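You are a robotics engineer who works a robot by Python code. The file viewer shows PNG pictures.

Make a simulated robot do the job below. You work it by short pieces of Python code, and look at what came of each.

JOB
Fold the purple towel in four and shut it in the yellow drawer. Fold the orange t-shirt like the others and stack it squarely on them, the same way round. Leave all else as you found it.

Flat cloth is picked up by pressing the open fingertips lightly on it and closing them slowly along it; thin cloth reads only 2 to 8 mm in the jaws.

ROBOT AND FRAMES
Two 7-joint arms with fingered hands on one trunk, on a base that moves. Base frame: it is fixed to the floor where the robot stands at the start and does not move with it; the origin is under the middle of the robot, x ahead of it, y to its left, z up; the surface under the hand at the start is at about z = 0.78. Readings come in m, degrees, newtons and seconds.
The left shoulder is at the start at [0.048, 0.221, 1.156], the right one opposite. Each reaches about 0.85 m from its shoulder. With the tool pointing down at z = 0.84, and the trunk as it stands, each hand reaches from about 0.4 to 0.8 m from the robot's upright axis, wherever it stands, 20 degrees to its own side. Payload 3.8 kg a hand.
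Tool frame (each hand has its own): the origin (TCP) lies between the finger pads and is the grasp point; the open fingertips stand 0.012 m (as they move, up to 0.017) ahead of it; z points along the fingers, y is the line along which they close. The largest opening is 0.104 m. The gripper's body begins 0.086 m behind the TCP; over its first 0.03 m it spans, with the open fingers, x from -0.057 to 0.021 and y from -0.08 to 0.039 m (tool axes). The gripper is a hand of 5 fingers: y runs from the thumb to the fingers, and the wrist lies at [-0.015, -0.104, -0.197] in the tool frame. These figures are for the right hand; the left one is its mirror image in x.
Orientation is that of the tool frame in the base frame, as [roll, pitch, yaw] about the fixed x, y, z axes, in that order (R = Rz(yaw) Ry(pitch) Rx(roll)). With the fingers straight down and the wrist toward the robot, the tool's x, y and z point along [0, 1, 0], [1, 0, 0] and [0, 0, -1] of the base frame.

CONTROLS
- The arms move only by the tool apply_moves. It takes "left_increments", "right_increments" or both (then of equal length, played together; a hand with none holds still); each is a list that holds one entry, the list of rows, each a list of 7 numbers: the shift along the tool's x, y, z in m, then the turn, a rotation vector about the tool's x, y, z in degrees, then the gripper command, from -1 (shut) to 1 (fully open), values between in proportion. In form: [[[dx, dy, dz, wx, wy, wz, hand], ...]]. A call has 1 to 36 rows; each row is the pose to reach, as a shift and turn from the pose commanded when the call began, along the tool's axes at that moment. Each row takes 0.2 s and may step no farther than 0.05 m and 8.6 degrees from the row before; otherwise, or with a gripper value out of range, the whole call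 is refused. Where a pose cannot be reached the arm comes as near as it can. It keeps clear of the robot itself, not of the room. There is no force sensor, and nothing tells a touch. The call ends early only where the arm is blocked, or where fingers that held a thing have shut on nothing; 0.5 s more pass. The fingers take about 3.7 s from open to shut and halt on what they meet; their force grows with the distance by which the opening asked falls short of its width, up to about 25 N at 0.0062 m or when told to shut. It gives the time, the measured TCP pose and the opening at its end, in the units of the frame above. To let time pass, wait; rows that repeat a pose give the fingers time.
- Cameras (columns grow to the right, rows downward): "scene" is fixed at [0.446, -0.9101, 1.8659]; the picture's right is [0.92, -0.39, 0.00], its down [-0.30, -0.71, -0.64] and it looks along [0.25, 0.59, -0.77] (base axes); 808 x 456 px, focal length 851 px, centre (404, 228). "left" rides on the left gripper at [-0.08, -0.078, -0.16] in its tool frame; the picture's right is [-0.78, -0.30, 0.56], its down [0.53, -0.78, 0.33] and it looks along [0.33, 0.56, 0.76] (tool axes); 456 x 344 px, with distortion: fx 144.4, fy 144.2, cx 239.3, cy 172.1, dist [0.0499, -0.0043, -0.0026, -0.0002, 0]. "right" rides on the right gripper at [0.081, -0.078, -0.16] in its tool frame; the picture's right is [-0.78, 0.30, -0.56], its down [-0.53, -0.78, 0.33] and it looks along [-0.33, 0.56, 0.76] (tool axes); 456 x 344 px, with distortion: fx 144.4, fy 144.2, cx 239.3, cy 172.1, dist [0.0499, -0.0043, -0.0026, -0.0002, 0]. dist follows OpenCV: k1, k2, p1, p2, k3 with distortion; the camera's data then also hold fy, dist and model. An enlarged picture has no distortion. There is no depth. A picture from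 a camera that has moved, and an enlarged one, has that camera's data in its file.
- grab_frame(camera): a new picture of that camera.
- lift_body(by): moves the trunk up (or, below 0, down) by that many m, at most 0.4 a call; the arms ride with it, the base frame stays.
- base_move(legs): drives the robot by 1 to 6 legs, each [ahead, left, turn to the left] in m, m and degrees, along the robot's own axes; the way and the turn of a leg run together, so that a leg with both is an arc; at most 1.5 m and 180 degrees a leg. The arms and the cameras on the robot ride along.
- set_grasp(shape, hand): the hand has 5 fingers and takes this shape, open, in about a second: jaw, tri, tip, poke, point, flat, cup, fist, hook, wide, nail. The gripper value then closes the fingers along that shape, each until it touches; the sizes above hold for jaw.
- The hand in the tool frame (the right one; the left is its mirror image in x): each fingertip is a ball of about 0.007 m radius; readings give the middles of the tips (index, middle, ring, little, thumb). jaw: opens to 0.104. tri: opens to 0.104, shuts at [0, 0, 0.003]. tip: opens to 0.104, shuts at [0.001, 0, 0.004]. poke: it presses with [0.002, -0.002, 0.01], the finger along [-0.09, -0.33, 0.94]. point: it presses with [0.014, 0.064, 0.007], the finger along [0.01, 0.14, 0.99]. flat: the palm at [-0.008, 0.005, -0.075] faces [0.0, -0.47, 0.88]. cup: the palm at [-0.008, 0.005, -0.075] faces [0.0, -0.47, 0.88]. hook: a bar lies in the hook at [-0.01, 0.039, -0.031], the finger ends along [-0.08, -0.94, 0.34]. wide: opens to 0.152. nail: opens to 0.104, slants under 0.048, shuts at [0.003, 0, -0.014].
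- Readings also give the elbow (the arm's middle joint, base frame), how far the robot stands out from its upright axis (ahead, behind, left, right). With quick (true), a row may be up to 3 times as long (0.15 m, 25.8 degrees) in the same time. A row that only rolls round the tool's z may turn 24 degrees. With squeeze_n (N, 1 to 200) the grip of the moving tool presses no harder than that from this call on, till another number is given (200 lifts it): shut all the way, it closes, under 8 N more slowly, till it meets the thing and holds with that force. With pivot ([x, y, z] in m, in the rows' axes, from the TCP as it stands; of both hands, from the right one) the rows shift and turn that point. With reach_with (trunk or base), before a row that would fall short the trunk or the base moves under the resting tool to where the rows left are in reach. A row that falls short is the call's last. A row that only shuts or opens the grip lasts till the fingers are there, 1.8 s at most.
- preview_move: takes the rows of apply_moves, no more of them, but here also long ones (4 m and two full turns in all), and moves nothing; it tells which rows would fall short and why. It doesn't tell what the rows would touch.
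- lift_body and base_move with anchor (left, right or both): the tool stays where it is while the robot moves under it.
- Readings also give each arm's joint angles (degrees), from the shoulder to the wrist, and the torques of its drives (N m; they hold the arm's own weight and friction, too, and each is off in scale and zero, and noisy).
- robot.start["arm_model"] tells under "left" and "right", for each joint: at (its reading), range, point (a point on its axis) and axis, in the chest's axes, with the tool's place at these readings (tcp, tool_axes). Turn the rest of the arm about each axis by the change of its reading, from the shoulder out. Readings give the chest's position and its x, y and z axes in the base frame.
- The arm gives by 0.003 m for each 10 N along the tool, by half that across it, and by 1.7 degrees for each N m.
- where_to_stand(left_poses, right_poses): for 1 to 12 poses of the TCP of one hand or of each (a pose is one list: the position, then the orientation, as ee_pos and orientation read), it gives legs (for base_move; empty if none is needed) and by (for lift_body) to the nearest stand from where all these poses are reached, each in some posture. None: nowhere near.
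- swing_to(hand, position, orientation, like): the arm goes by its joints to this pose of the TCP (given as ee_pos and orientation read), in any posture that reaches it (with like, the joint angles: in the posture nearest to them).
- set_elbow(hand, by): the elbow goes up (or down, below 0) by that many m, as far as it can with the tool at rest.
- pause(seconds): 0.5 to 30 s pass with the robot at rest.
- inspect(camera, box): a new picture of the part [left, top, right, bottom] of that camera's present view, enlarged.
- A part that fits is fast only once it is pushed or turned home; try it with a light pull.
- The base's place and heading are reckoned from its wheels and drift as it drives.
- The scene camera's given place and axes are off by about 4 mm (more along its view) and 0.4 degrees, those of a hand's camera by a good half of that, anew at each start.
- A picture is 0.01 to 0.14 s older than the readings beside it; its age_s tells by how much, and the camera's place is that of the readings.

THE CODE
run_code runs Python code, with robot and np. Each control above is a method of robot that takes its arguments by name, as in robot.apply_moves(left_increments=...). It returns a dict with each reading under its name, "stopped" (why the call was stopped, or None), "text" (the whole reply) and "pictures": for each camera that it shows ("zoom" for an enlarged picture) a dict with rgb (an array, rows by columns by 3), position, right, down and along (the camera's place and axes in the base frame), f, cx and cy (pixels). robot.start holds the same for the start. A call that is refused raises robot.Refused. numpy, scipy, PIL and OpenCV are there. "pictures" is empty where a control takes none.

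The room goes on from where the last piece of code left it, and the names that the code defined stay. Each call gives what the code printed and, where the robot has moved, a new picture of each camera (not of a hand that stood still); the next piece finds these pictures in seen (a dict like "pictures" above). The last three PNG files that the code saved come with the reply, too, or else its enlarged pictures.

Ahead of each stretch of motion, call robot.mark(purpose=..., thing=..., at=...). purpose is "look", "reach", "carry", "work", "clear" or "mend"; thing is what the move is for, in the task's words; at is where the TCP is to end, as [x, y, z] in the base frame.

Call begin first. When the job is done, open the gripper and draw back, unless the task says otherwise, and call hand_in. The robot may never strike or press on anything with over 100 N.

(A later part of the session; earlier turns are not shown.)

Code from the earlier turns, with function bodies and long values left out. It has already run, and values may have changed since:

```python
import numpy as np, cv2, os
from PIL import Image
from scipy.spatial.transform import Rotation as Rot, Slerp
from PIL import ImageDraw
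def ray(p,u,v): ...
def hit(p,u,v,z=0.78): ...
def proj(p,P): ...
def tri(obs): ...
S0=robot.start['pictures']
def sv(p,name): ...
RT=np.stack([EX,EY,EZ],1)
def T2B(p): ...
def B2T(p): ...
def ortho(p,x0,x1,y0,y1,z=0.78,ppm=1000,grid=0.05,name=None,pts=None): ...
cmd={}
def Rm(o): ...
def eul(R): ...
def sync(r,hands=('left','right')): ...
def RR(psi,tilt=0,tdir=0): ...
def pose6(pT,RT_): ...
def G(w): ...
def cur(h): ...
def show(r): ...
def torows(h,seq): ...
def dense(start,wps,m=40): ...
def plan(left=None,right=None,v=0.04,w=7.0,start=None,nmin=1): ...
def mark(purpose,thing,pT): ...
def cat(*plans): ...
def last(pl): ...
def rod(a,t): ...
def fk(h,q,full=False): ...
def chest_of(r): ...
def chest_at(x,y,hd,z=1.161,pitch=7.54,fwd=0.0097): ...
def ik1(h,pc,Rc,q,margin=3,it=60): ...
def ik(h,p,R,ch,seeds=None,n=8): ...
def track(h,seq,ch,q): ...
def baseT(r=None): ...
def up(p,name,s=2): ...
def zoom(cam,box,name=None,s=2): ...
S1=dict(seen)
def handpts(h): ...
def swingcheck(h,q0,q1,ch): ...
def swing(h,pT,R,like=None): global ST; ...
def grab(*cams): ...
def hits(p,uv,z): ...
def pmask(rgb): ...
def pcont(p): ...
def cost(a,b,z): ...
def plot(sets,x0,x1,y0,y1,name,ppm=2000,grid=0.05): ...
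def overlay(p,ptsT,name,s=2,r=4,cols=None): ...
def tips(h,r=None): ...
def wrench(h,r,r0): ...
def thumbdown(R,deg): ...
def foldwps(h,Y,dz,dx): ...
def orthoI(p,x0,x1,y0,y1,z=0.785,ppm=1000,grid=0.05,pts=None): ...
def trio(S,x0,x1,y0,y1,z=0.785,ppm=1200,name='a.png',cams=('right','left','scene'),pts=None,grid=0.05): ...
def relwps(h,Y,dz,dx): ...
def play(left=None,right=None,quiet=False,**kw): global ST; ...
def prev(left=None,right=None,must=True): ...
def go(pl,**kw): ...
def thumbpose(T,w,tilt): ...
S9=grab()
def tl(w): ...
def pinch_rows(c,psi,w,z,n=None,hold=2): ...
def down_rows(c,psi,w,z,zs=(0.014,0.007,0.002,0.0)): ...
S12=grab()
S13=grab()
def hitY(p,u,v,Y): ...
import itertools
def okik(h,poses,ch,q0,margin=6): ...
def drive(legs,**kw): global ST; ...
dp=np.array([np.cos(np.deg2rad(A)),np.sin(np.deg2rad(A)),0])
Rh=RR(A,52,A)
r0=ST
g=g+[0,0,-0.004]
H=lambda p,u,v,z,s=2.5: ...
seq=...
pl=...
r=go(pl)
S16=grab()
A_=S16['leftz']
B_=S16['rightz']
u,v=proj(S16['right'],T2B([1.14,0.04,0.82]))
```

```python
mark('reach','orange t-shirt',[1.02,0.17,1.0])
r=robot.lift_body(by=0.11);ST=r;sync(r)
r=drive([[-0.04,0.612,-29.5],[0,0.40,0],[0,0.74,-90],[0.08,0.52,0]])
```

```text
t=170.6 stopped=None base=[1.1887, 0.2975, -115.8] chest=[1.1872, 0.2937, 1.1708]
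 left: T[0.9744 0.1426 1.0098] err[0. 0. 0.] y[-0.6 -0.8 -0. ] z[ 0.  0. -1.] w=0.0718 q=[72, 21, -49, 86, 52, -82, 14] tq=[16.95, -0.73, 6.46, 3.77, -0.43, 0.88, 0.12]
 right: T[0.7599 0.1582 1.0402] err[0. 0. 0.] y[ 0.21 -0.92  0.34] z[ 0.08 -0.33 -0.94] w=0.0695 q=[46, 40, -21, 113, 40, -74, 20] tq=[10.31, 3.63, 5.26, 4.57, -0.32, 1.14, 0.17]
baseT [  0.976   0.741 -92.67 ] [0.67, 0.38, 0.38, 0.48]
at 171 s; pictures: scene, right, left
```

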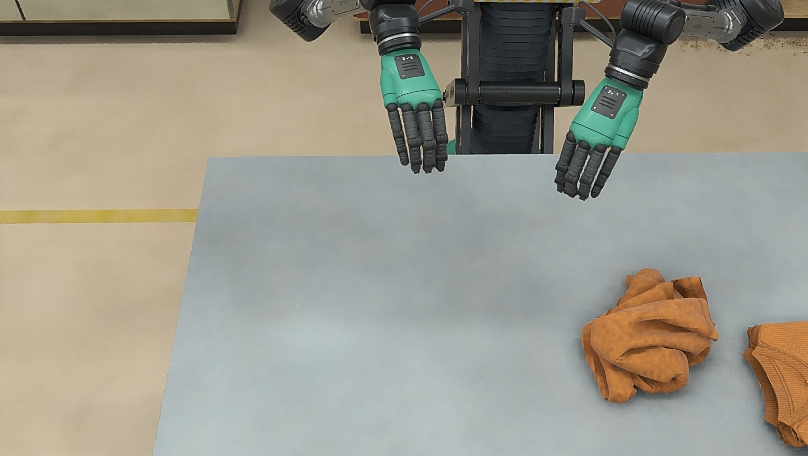

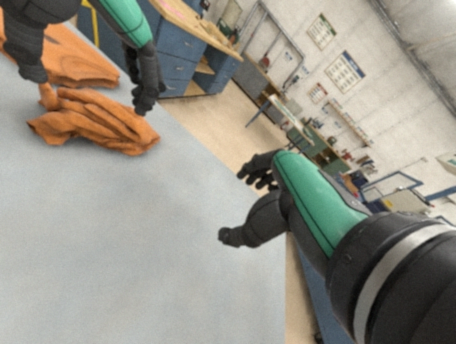

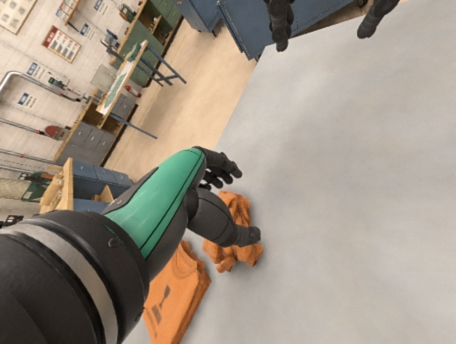

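```python
S17=dict(seen)
RT0=RT.copy();OFF=np.zeros(3)
CAMT={'left':(np.array([-0.08,-0.078,-0.16])),'right':np.array([0.081,-0.078,-0.16])}
# camera mount in the tool frame, from the start readings
MNT={}
for h in('left','right'):
    Rt_=Rm(robot.start[h+'_orientation']);p=S0[h];MNT[h]=(Rt_.T@(p['position']-np.array(robot.start[h+'_ee_pos'])),Rt_.T@np.stack([p['right'],p['down'],p['along']],1))
def toolfromcam(h,p):
    Rc=np.stack([p['right'],p['down'],p['along']],1);R=Rc@np.linalg.inv(MNT[h][1]);return p['position']-R@MNT[h][0],R
def crop(p,pts,r=30,s=6):
    uv=proj(p,np.array(pts));c=np.round(uv.mean(0)).astype(int);x0,y0=c[0]-r-15,c[1]-r
    im=Image.fromarray(p['rgb']).crop((x0,y0,x0+2*r+30,y0+2*r)).resize(((2*r+30)*s,2*r*s),Image.BICUBIC);d=ImageDraw.Draw(im)
    for u,v in uv: d.ellipse([(u-x0)*s-3,(v-y0)*s-3,(u-x0)*s+3,(v-y0)*s+3],fill='red')
    return np.array(im)
ims=[]
for S,h,w_ in((S0,'left',0.1037),(S1,'left',0.1037),(S0,'right',0.1037),(S9,'left',0.0874),(S12,'left',0.0661),(S12,'right',0.0665),(S13,'left',0.0809),(S17,'left',0.0718),(S17,'right',0.0695)):
    o,R=toolfromcam(h,S[h]);s=1 if h=='right' else -1;a=w_/2+0.007
    ims.append(crop(S['scene'],[o+R@[0.006*s,a,0.004],o+R@[-0.011*s,a,0.004],o+R@[-0.028*s,a,0],o+R@[0,-a-0.001,0.003]],r=32,s=5))
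Image.fromarray(np.vstack([np.hstack(ims[i:i+3]) for i in(0,3,6)])).save('a.png')
```

```text
at 171 s; pictures: a.png
```

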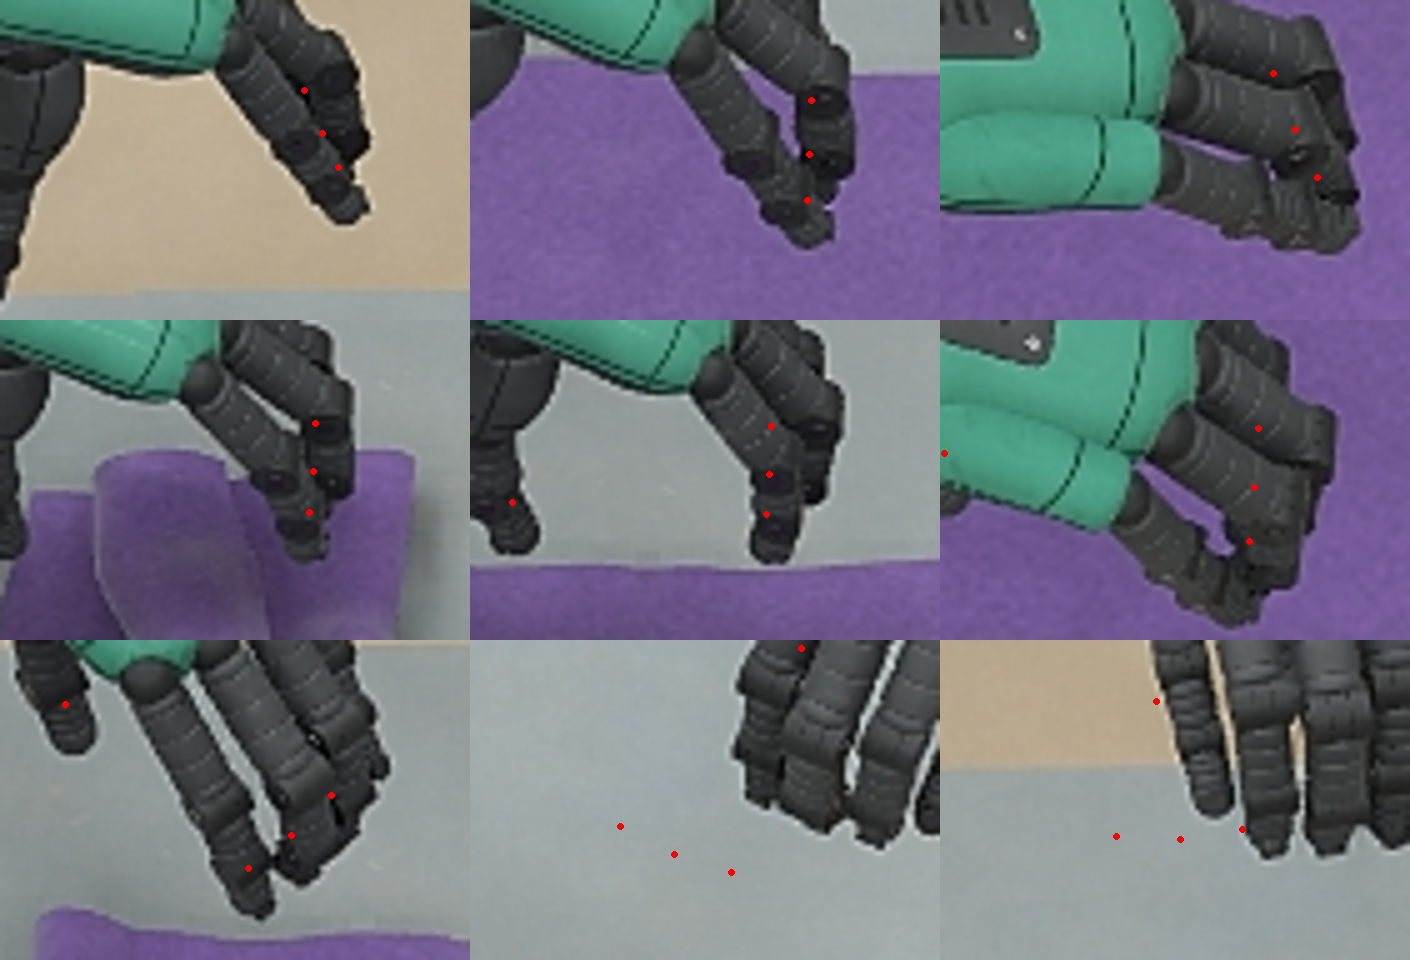

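```python
def setdrift(th,dx,dy,about=(1.0,0.1)):
    """a point truly at p is told (in the old table frame) at Rz(th)(p-about)+about+(dx,dy)"""
    global RT,OFF,DR
    DR=(th,dx,dy);Rz=Rot.from_euler('z',th,degrees=True).as_matrix();a=np.r_[about,0]
    RT=RT0@Rz;OFF=RT0@(a-Rz@a+[dx,dy,0])
def T2B(p): return RT@np.asarray(p,float)+OFF
def B2T(p): return RT.T@(np.asarray(p,float)-OFF)
def torows(h,seq):
    p0,R0=cmd[h];rows=[]
    for p,R,g in seq:
        d=R0.T@(T2B(p)-p0);w=Rot.from_matrix(R0.T@RT@R).as_rotvec(degrees=True)
        rows.append([float(v) for v in list(d)+list(w)]+[float(g)])
    return rows
def baseT(r=None):
    r=r or ST;x,y,hd=r['robot x, y, heading'];p=B2T([x,y,0]);return p[0],p[1],(hd-np.rad2deg(np.arctan2(RT[1,0],RT[0,0]))+180)%360-180
CC={'scene':(0.7/851,6.0/851),'right':(0.002,0.013),'left':(0.003,0.007)}
def toT(p,cam):
    q=dict(p);R,o=(RT0,np.zeros(3)) if cam=='scene' else (RT,OFF)
    q['position']=R.T@(np.array(p['position'])-o)
    M=R.T@np.stack([p['right'],p['down'],p['along']],1);a,b=CC[cam]
    M=M@Rot.from_rotvec([b,-a,0]).as_matrix()
    q['right'],q['down'],q['along']=M.T;q['cam']=cam;return q
EX=np.array([1.,0,0]);EY=np.array([0,1.,0])
def grab(*cams): return {c:toT(robot.grab_frame(camera=c)['pictures'][c],c) for c in (cams or('scene','left','right'))}
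def zoom(cam,box,name=None,s=2):
    z=toT(robot.inspect(camera=cam,box=[int(b) for b in box])['pictures']['zoom'],cam);z['s']=s
    if name: up(z,name,s)
    return z
def zoomat(cam,P,size,name=None,s=2):
    p=grab(cam)[cam];u,v=proj(p,P);H_,W_=p['rgb'].shape[:2]
    d=np.linalg.norm(np.array(P)-p['position']);r=size/2/d*p['f']
    if cam!='scene': r*=1+0.6*(((u-p['cx'])**2+(v-p['cy'])**2)/p['f']**2)
    return zoom(cam,[max(0,u-r),max(0,v-r),min(W_,u+r),min(H_,v+r)],name,s)
def H(p,u,v,z): return hit(p,u/p.get('s',1),v/p.get('s',1),z).round(3)
def hitY(p,u,v,Y):
    d=ray(p,u/p.get('s',1),v/p.get('s',1));o=p['position'];return (o+d*(Y-o[1])/d[1]).round(3)
def TR(*obs):
    X,e=tri([(p,u/p.get('s',1),v/p.get('s',1)) for p,u,v in obs]);return X.round(3),round(max(e),4)
def overlay(p,ptsT,name,s=None,r=4,cols=None):
    s=s or p.get('s',2);im=Image.fromarray(p['rgb']);im=im.resize((int(im.width*s),int(im.height*s)),Image.LANCZOS);d=ImageDraw.Draw(im)
    for i,q in enumerate(ptsT):
        u,v=proj(p,q)*s
        if np.isfinite(u): d.ellipse([u-r,v-r,u+r,v+r],outline=(cols[i] if cols else 'blue'),width=2)
    im.save(name)
def show(r):
    s=f"t={r['t']} stop={r['stopped']} base={np.round(baseT(r),3)}"
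    for h in('left','right'):
        p=B2T(r[h+'_ee_pos']);R=RT.T@Rm(r[h+'_orientation'])
        s+=f"\n {h}: {p.round(3)} err{((p-cur(h)[0])*1000).round(1)} y{R[:,1].round(2)} z{R[:,2].round(2)} w={r[h+'_gripper_width']} q={np.round(r[h+'_joint angles']).astype(int).tolist()}"
    print(s)
setdrift(0,-0.043,-0.02)
S=grab()
ims=[np.array(orthoI(S[c],0.35,1.65,-0.3,0.48,z=0.785,ppm=600,grid=0.1)) for c in('scene','left','right')]
ims.append(np.array(Image.fromarray(np.hstack([crop(S['scene'],tips(h)[[0,1,2,4]],r=32,s=4) for h in('right','left')])).resize((752,256))))
pad=np.zeros_like(ims[0]);pad[:256,:752]=ims[3];ims[3]=pad
Image.fromarray(np.vstack([np.hstack(ims[:2]),np.hstack(ims[2:])])).save('a.png')
```

```text
at 171 s; pictures: a.png
```

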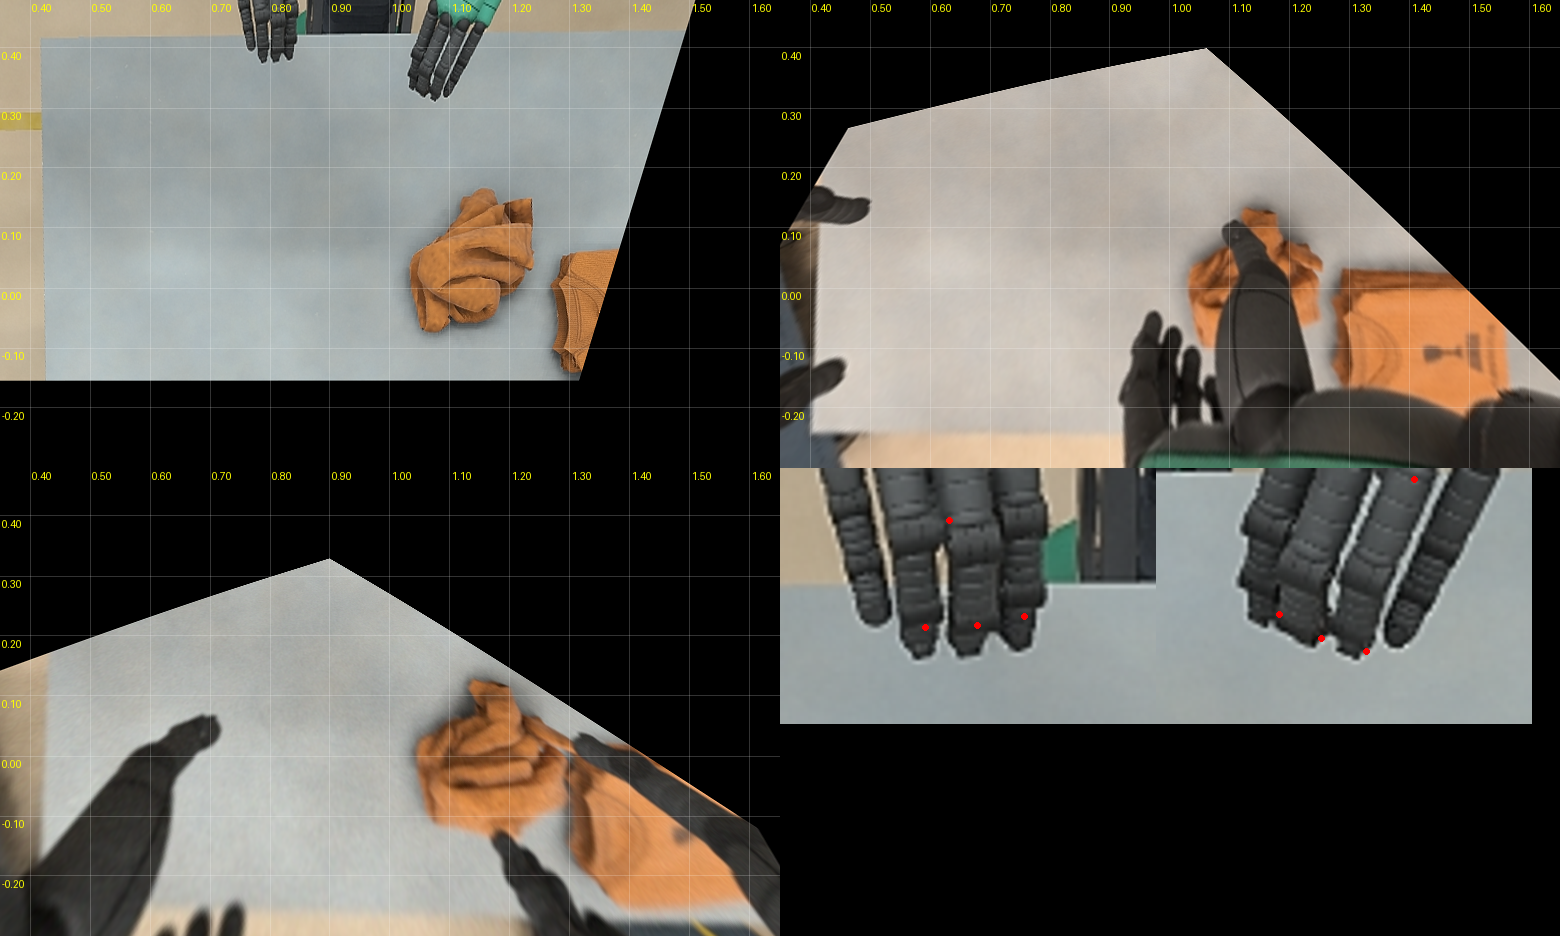

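```python
setdrift(-2.4,-0.038,-0.02);show(ST)
S=grab()
print('corner',H(S['left'],*proj(S['left'],[0.42,-0.238,0.785]),0.785))
za=zoomat('right',[1.13,0.04,0.82],0.26,'z0.png',3);zb=zoomat('left',[1.13,0.04,0.82],0.28,'z1.png',2.5)
ims=[np.array(orthoI(S[c],0.35,1.65,-0.3,0.2,z=0.785,ppm=600,grid=0.1)) for c in('left','right')]
Image.fromarray(np.vstack([np.hstack(ims),np.pad(np.hstack([crop(S['scene'],tips(h)[[0,1,2,4]],r=32,s=4) for h in('right','left')]),((0,0),(0,ims[0].shape[1]*2-752),(0,0)))])).save('a.png')
```

```text
t=170.6 stop=None base=[  0.987   0.761 -90.27 ]
 left: [1.01  0.163 1.01 ] err[0. 0. 0.] y[-0.57 -0.82 -0.  ] z[ 0.  0. -1.] w=0.0718 q=[72, 21, -49, 86, 52, -82, 14]
 right: [0.795 0.17  1.04 ] err[0. 0. 0.] y[ 0.25 -0.91  0.34] z[ 0.09 -0.33 -0.94] w=0.0695 q=[46, 40, -21, 113, 40, -74, 20]
corner [ 0.42  -0.238  0.785]
at 171 s; pictures: z0.png, z1.png, a.png
```

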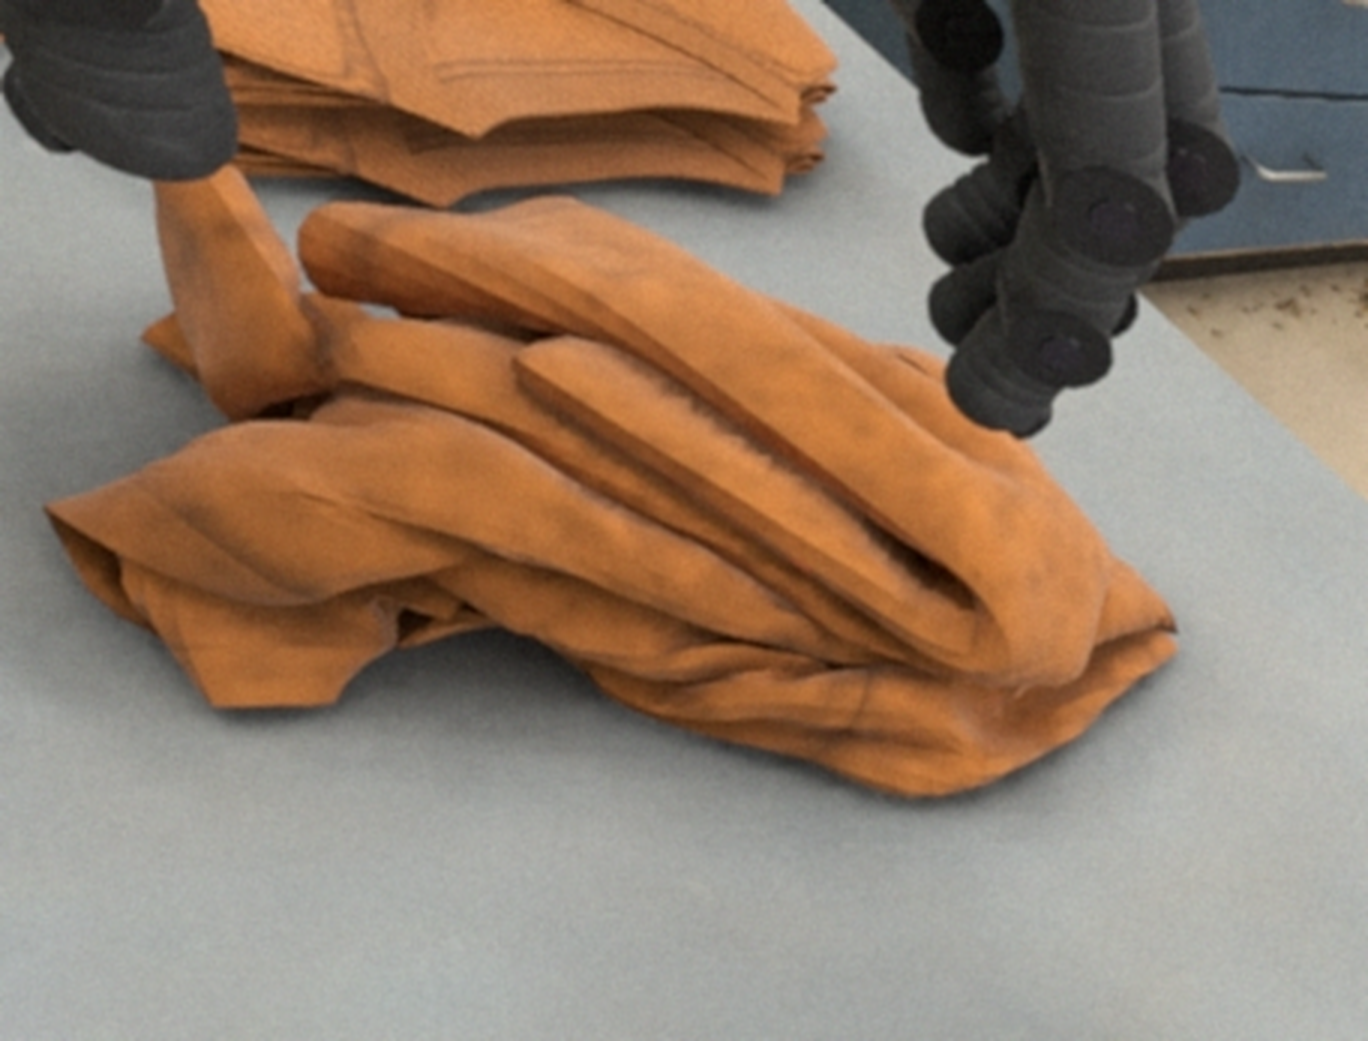

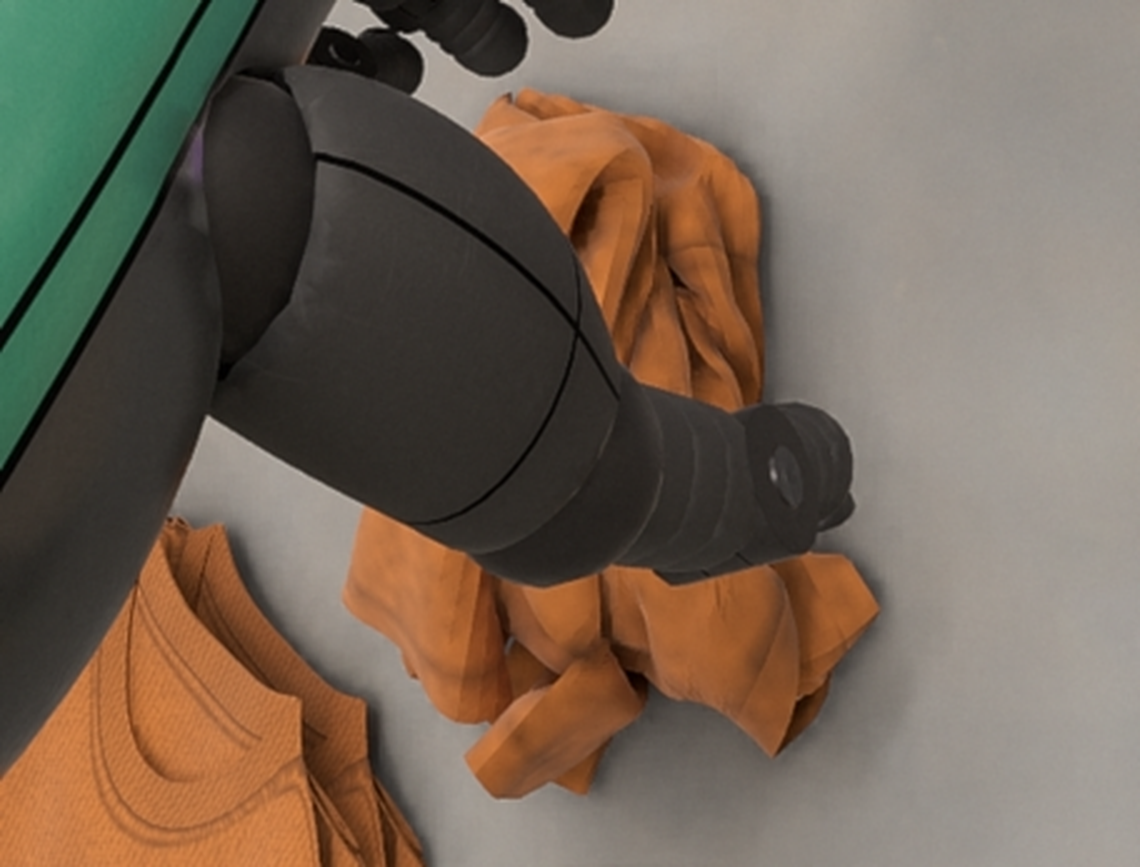

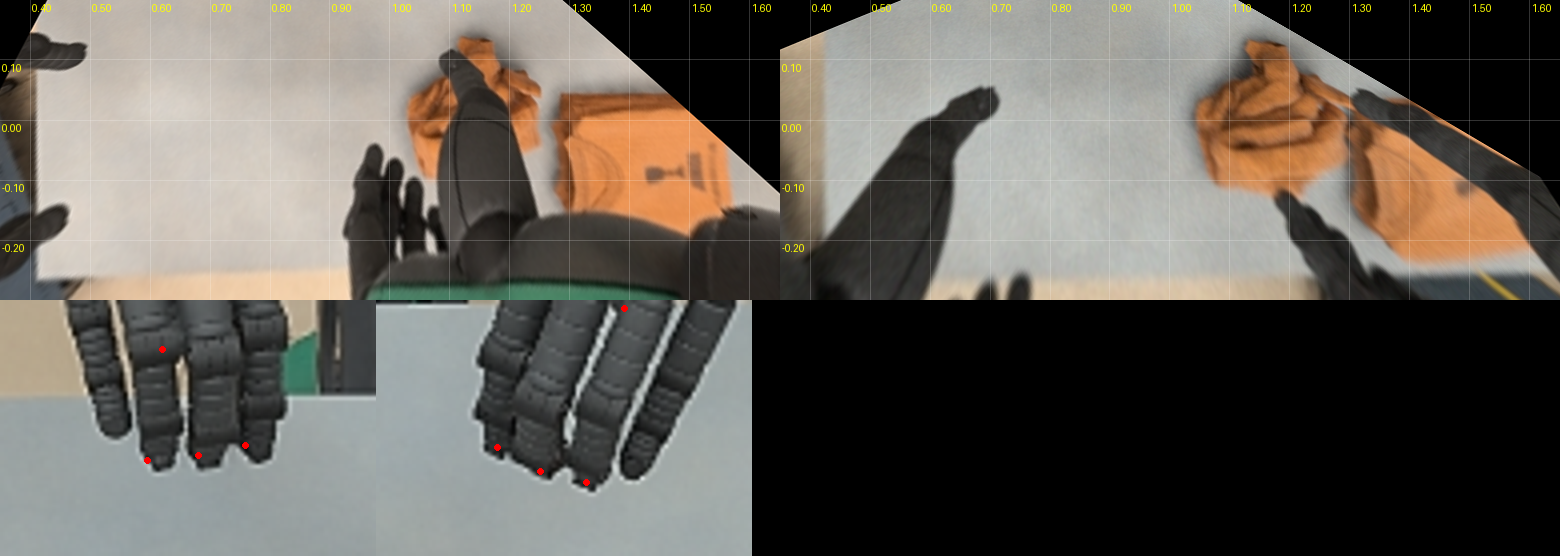

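```python
zs_=zoom('scene',[570,255,730,415],None,2)
print('Btip',TR((za,48,508),(zb,776,756)))
print('flap1',TR((za,215,707),(zb,879,607)),TR((za,215,707),(zb,879,607),(zs_,677,117)),TR((zb,879,607),(zs_,677,117)))
print('flap2',TR((za,335,706),(zb,845,555),(zs_,670,176)))
print('Acorner',TR((za,920,796),(zb,757,190),(zs_,420,430)))
print('Acuff',TR((za,1177,632),(zb,515,95),(zs_,567,822)),TR((zb,515,95),(zs_,567,822)))
print('Aseam',TR((za,862,715),(zb,715,250)))
print('hemtip',TR((zb,467,760),(zs_,1090,122)),TR((za,155,180),(zb,497,797),(zs_,1090,122)))
print('Btop',TR((za,250,425),(zs_,800,80)))
orthoI(zs_,1.0,1.28,-0.1,0.2,z=0.80,ppm=3000,grid=0.02).save('a.png')
```

```text
Btip (array([1.146, 0.15 , 0.835]), 0.0005)
flap1 (array([1.105, 0.15 , 0.818]), 0.0) (array([1.115, 0.143, 0.8  ]), 0.0036) (array([1.115, 0.143, 0.797]), 0.0019)
flap2 (array([1.111, 0.125, 0.797]), 0.0038)
Acorner (array([1.033, 0.041, 0.799]), 0.005)
Acuff (array([ 1.053, -0.076,  0.804]), 0.0064) (array([ 1.051, -0.075,  0.799]), 0.0007)
Aseam (array([1.049, 0.059, 0.832]), 0.0024)
hemtip (array([1.197, 0.088, 0.867]), 0.0027) (array([1.202, 0.096, 0.86 ]), 0.0044)
Btop (array([1.138, 0.118, 0.853]), 0.0059)
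at 171 s; pictures: a.png
```

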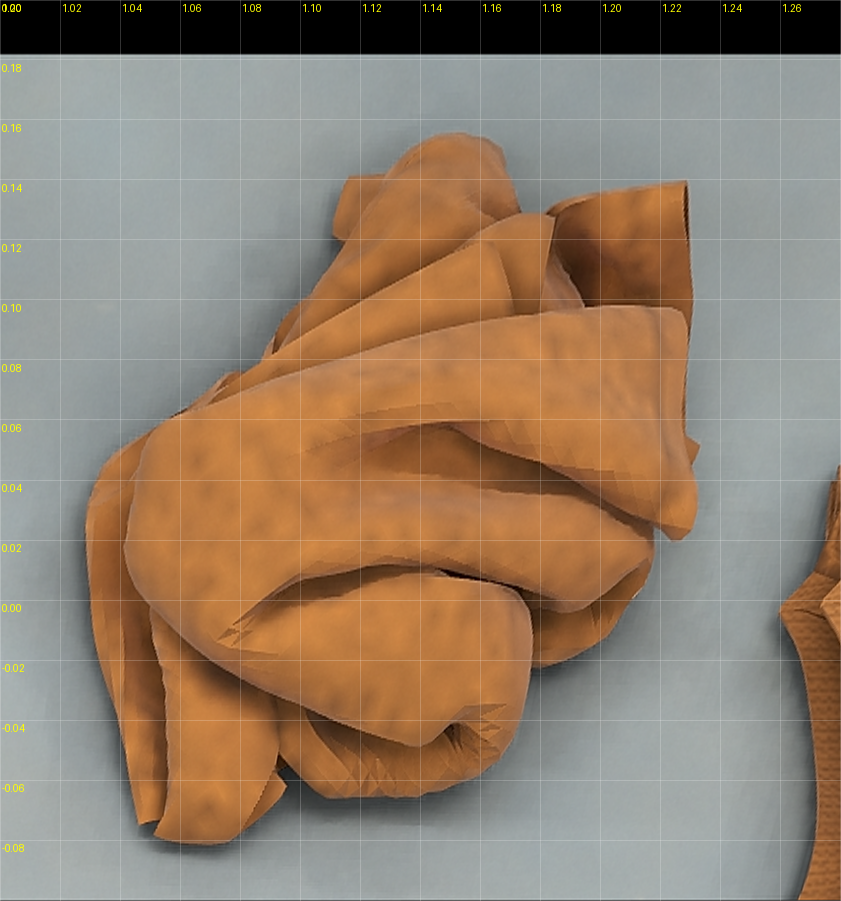

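```python
RA=thumbdown(RR(-28),4);pA=np.array([1.063,-0.057,0.801])
RB=RR(-120,25,-120);pB=np.array([1.138,0.138,0.812])
for x,y,hd in itertools.product((0.92,0.97),(0.66,0.69),(-90,-80)):
    ch=chest_at(x,y,hd,z=1.171,pitch=7)
    eR,qs=okik('right',[(pA+[0,0,0.1],RA),(pA,RA),([0.95,0.0,1.1],RR(-50,25,-90)),([x-0.25,0.1,1.38],RR(-70,55,-90))],ch,ST['right_joint angles'])
    eL,ql=okik('left',[(pB+[0,0,0.1],RB),(pB,RB),([1.15,0.1,1.1],RR(-115,35,-100)),([x+0.2,0.1,1.38],RR(-110,55,-90))],ch,ST['left_joint angles'])
    print(x,y,hd,round(eR,3),round(eL,3),qs[1].round(),qs[3].round(),ql[1].round(),ql[3].round())
```

```text
0.92 0.66 -90 0.174 0.0 [ 76. -17. -64.   8.  88. -41. -54.] [137.  13.  10.   8.  18. -80. -42.] [ 16.  64. -35. 110.  46. -17.  12.] [ 86.  47. -28. 114.  44. -72.  18.]
0.92 0.66 -80 0.191 0.0 [ 81. -13. -41.   8.  73. -42. -59.] [144.  25. -47.   8.  66. -85. -40.] [ 30.  49. -43. 102.  57. -25.  -7.] [ 88.  32. -31. 107.  40. -69.  14.]
0.92 0.69 -90 0.158 0.0 [ 76. -17. -65.   8.  90. -39. -55.] [134.  12.   6.   8.  23. -75. -42.] [ 23.  59. -37. 104.  54. -19.   3.] [ 86.  44. -29. 108.  42. -69.  15.]
0.92 0.69 -80 0.176 0.0 [ 77.  -9. -57.   8.  86. -42. -54.] [142.  26. -60.   8.  81. -79. -41.] [ 35.  44. -44.  95.  61. -26. -13.] [ 89.  29. -33. 100.  39. -65.  12.]
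0.97 0.66 -90 0.174 0.0 [ 77. -15. -56.   8.  84. -44. -58.] [139.  17. -56.   8.  83. -77. -39.] [ 19.  56. -37. 112.  32. -24.  22.] [ 85.  46. -27. 114.  43. -73.  17.]
0.97 0.66 -80 0.034 0.0 [ 74.  -3. -40.  15.  68. -48. -54.] [ 70.  66.  -6. 118.  54. -71.  13.] [ 31.  43. -46. 104.  42. -28.   5.] [ 87.  30. -30. 107.  39. -70.  13.]
0.97 0.69 -90 0.158 0.0 [ 77. -15. -59.   8.  87. -43. -59.] [136.  16. -58.   8.  86. -72. -40.] [ 24.  53. -39. 106.  38. -24.  15.] [ 85.  43. -27. 108.  41. -70.  14.]
0.97 0.69 -80 0.176 0.0 [ 78.  -6. -47.   8.  80. -46. -60.] [141.  25. -52.   8.  73. -80. -41.] [ 36.  39. -47.  97.  47. -28.   0.] [ 88.  28. -31. 100.  38. -66.  10.]
at 171 s; pictures: none, as the robot has not moved
```

```python
for tl_ in(20,30):
  RA=Rot.from_rotvec(np.deg2rad(tl_)*np.array([-np.cos(np.deg2rad(-25)),-np.sin(np.deg2rad(-25)),0])).as_matrix()@thumbdown(RR(-25),4)
  print(RA.round(2))
  for x,y,hd in itertools.product((0.92,0.97),(0.66,),(-90,-83)):
    ch=chest_at(x,y,hd,z=1.171,pitch=7)
    eR,qs=okik('right',[([0.95,0.05,0.95],RR(-50,25,-90)),(pA+[0,0,0.07],RA),(pA,RA),([0.95,0.0,1.1],RR(-50,35,-90)),([x-0.1,0.05,1.25],RR(-60,45,-90)),([x-0.25,0.1,1.38],RR(-70,55,-90))],ch,ST['right_joint angles'])
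    print(tl_,x,y,hd,round(eR,3),qs[2].round(),qs[-1].round())
```

```text
[[ 0.4   0.91 -0.08]
 [ 0.85 -0.4  -0.34]
 [-0.34  0.07 -0.94]]
20 0.92 0.66 -90 0.034 [ 78. -17. -90.  15.  94. -27. -49.] [135.  72. -87. 112.  62. -46.  30.]
20 0.92 0.66 -83 0.191 [ 75. -14. -50.  11.  59. -33. -53.] [142.  23. -44.   8.  66. -83. -40.]
20 0.97 0.66 -90 0.174 [ 77. -17. -52.   8.  69. -33. -64.] [137.  13.   7.   8.  21. -80. -41.]
20 0.97 0.66 -83 0.0 [ 70.  -3. -51.  28.  57. -39. -48.] [ 73.  57.  -8. 116.  50. -74.  10.]
[[ 0.37  0.92 -0.15]
 [ 0.78 -0.39 -0.48]
 [-0.5   0.06 -0.86]]
30 0.92 0.66 -90 0.023 [ 77. -17. -90.  18.  74. -22. -37.] [117.  71. -67. 112.  60. -50.  26.]
30 0.92 0.66 -83 0.0 [ 71. -12. -58.  20.  45. -29. -39.] [ 73.  56.  -8. 116.  50. -75.   9.]
30 0.97 0.66 -90 0.003 [ 74. -17. -60.  13.  60. -27. -55.] [ 85.  57. -27. 112.  53. -65.  15.]
30 0.97 0.66 -83 0.0 [ 65.   2. -57.  42.  41. -36. -34.] [ 72.  53.  -5. 116.  48. -77.   7.]
at 171 s; pictures: none, as the robot has not moved
```

```python
def leg_to(x,y,hd):
    x0,y0,h0=baseT();dh=(hd-h0+180)%360-180;a=np.deg2rad(h0+dh/2);d=np.array([x-x0,y-y0])
    k=1 if abs(dh)<1e-3 else np.deg2rad(dh/2)/np.sin(np.deg2rad(dh/2))
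    return [float(k*(d@[np.cos(a),np.sin(a)])),float(k*(d@[-np.sin(a),np.cos(a)])),float(dh)]
def drive(legs,**kw):
    global ST
    r=robot.base_move(legs=legs,**kw);ST=r;sync(r);show(r);print(r['stands out'],r['text'].split('t:')[0][:300]);return r
mark('reach','orange t-shirt',[1.1,0.06,1.0])
r=drive([leg_to(0.98,0.66,-82)])
RA=Rot.from_rotvec(np.deg2rad(25)*np.array([-np.cos(np.deg2rad(-25)),-np.sin(np.deg2rad(-25)),0])).as_matrix()@thumbdown(RR(-25),4)
mark('reach','orange t-shirt',pA+[0,0,0.07])
pl=plan(left=[(pB+[0.02,0.04,0.13],RR(-118,18,-120),G(0.06)),(pB-RB[:,2]*0.075,RB,G(0.058))],right=[(pA+[-0.05,0.05,0.14],RR(-38,22,-100),G(0.066)),(pA-RA[:,2]*0.07,RA,G(0.066))],v=0.04)
r=go(pl)
za=zoom('right',[150,110,330,290],None,2.5);zb=zoom('left',[170,120,350,300],None,2.5)
def tipsat(h,p,R,w):
    s=1 if h=='right' else -1;a=w/2+0.007
    return np.array([p+R@q for q in([0.006*s,a,0.004],[-0.011*s,a,0.004],[-0.028*s,a,0],[0,-a-0.001,0.003])])
overlay(za,tipsat('right',pA,RA,0.066),'z0.png');overlay(zb,tipsat('left',pB,RB,0.058),'z1.png')
zs_=zoom('scene',[550,225,750,415],None,1.5);overlay(zs_,np.r_[tips('right')[[0,1,2,4]],tips('left')[[0,1,2,4]]],'z2.png')
```

```text
t=172.2 stop=None base=[  0.982   0.659 -81.77 ]
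 left: [1.092 0.074 1.01 ] err[0. 0. 0.] y[-0.44 -0.9  -0.  ] z[ 0.  0. -1.] w=0.0718 q=[72, 21, -49, 86, 52, -82, 14]
 right: [0.878 0.049 1.041] err[0. 0. 0.] y[ 0.38 -0.86  0.34] z[ 0.14 -0.31 -0.94] w=0.0695 q=[46, 40, -21, 113, 40, -74, 20]
[0.67, 0.36, 0.38, 0.48] 
[9 rows] every row is in reach
t=174.4 stop=None base=[  0.982   0.659 -81.77 ]
 left: [1.154 0.164 0.879] err[-0.3 -1.2 -1.2] y[-0.46 -0.78  0.42] z[-0.21 -0.36 -0.91] w=0.0589 q=[29, 51, -38, 117, 43, -36, 12]
 right: [ 1.072 -0.03   0.864] err[ 0.6 -1.6 -0.4] y[ 0.92 -0.4   0.06] z[-0.12 -0.41 -0.91] w=0.0661 q=[64, 10, -51, 60, 41, -51, -29]
at 174 s; pictures: scene, right, left, z0.png, z1.png, z2.png
```

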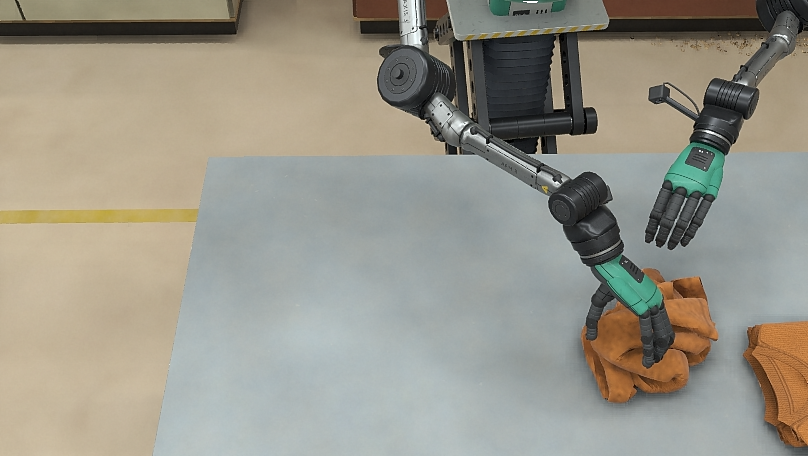

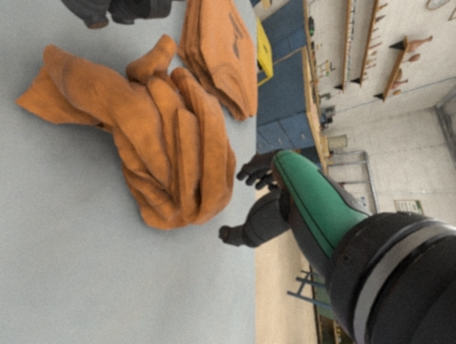

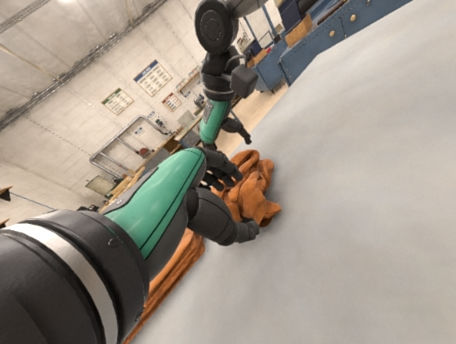

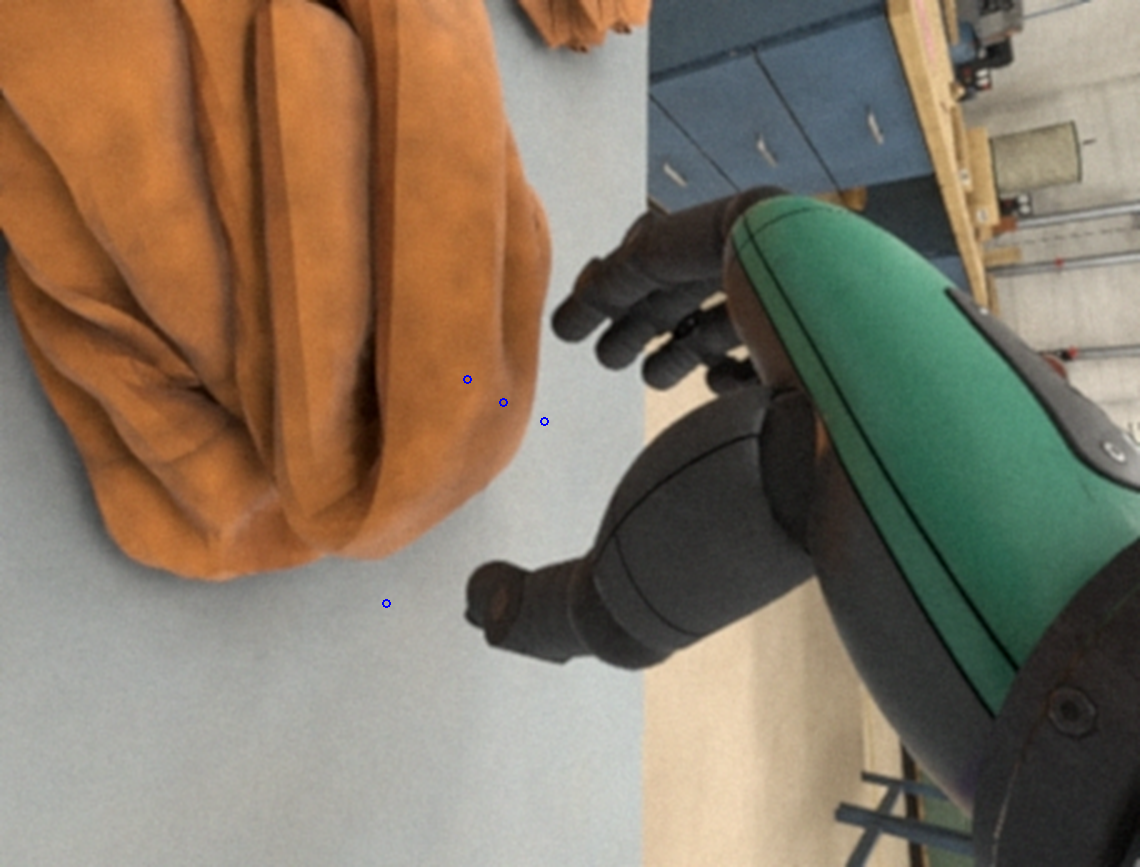

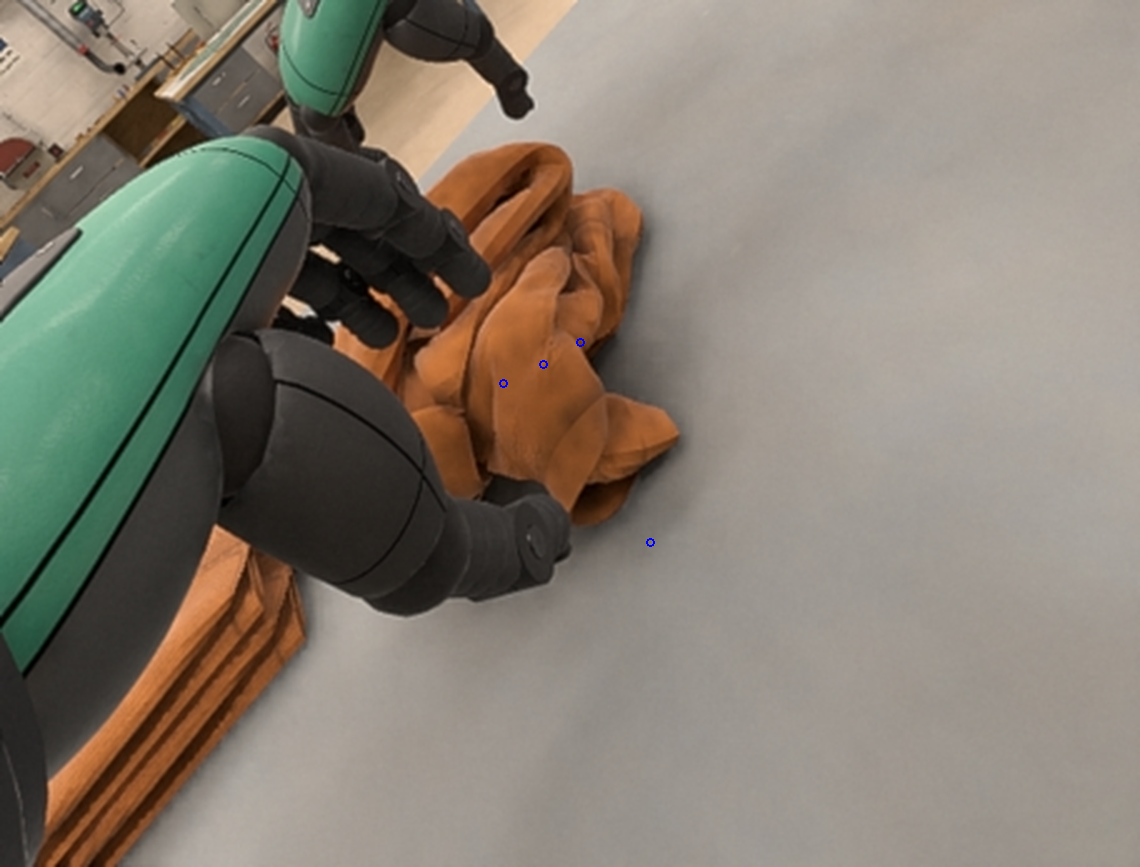

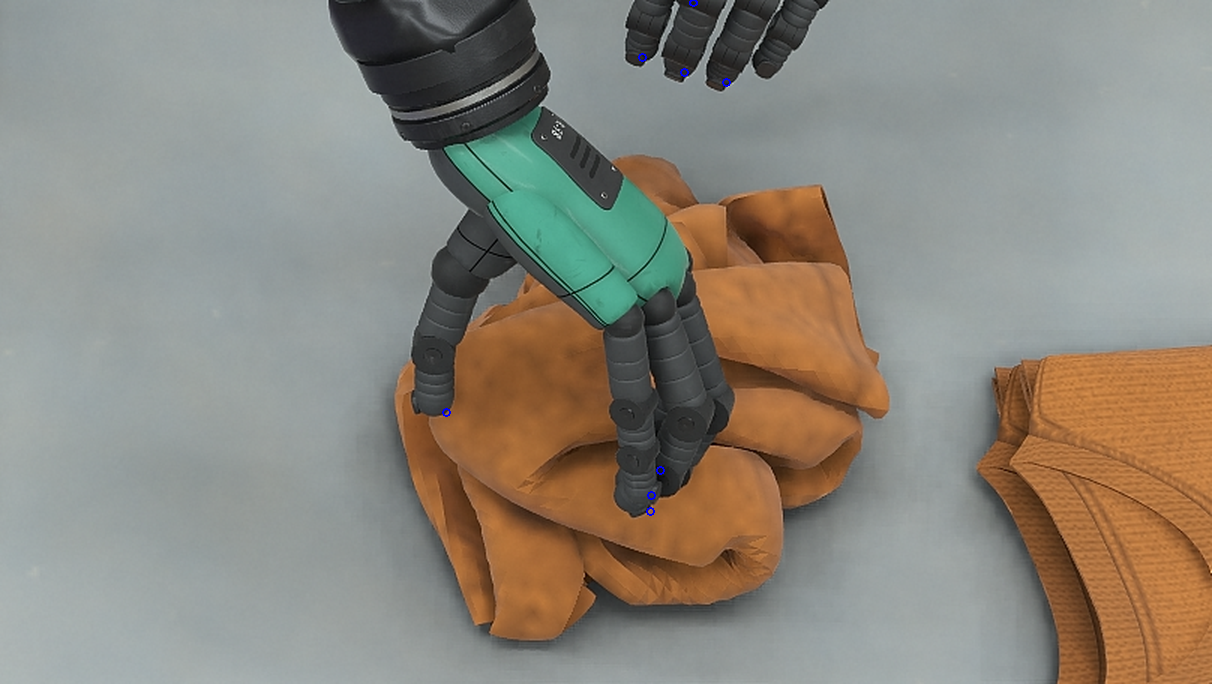

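```python
pA2=pA+[0.005,-0.006,0.001]
pl=plan(left=[(pB-RB[:,2]*0.03,RB,G(0.058)),(pB,RB,G(0.058))],right=[(pA2+[0,-0.002,0.035],RA,G(0.066)),(pA2,RA,G(0.066))],v=0.018)
n=12
pl['left']+=[(pB,RB,G(0.058*(1-i/n))) for i in range(1,n+1)]+[(pB,RB,-1)]*2
pl['right']+=[(pA2,RA,G(0.066*(1-i/n))) for i in range(1,n+1)]+[(pA2,RA,-1)]*2
r=go(pl)
zb=zoom('left',[180,130,320,270],'z1.png',2)
zs_=zoom('scene',[550,225,750,425],'z2.png',1.5)
```

```text
[20 rows] every row is in reach
t=183.0 stop=None base=[  0.982   0.659 -81.77 ]
 left: [1.138 0.137 0.812] err[-0.3 -0.9 -0.5] y[-0.46 -0.78  0.42] z[-0.21 -0.37 -0.91] w=0.0 q=[29, 42, -44, 104, 40, -29, 6]
 right: [ 1.068 -0.064  0.802] err[ 0.3 -0.9 -0.1] y[ 0.92 -0.4   0.06] z[-0.12 -0.41 -0.9 ] w=0.0046 q=[67, 0, -49, 32, 48, -38, -45]
at 183 s; pictures: scene, right, left, z1.png, z2.png
```

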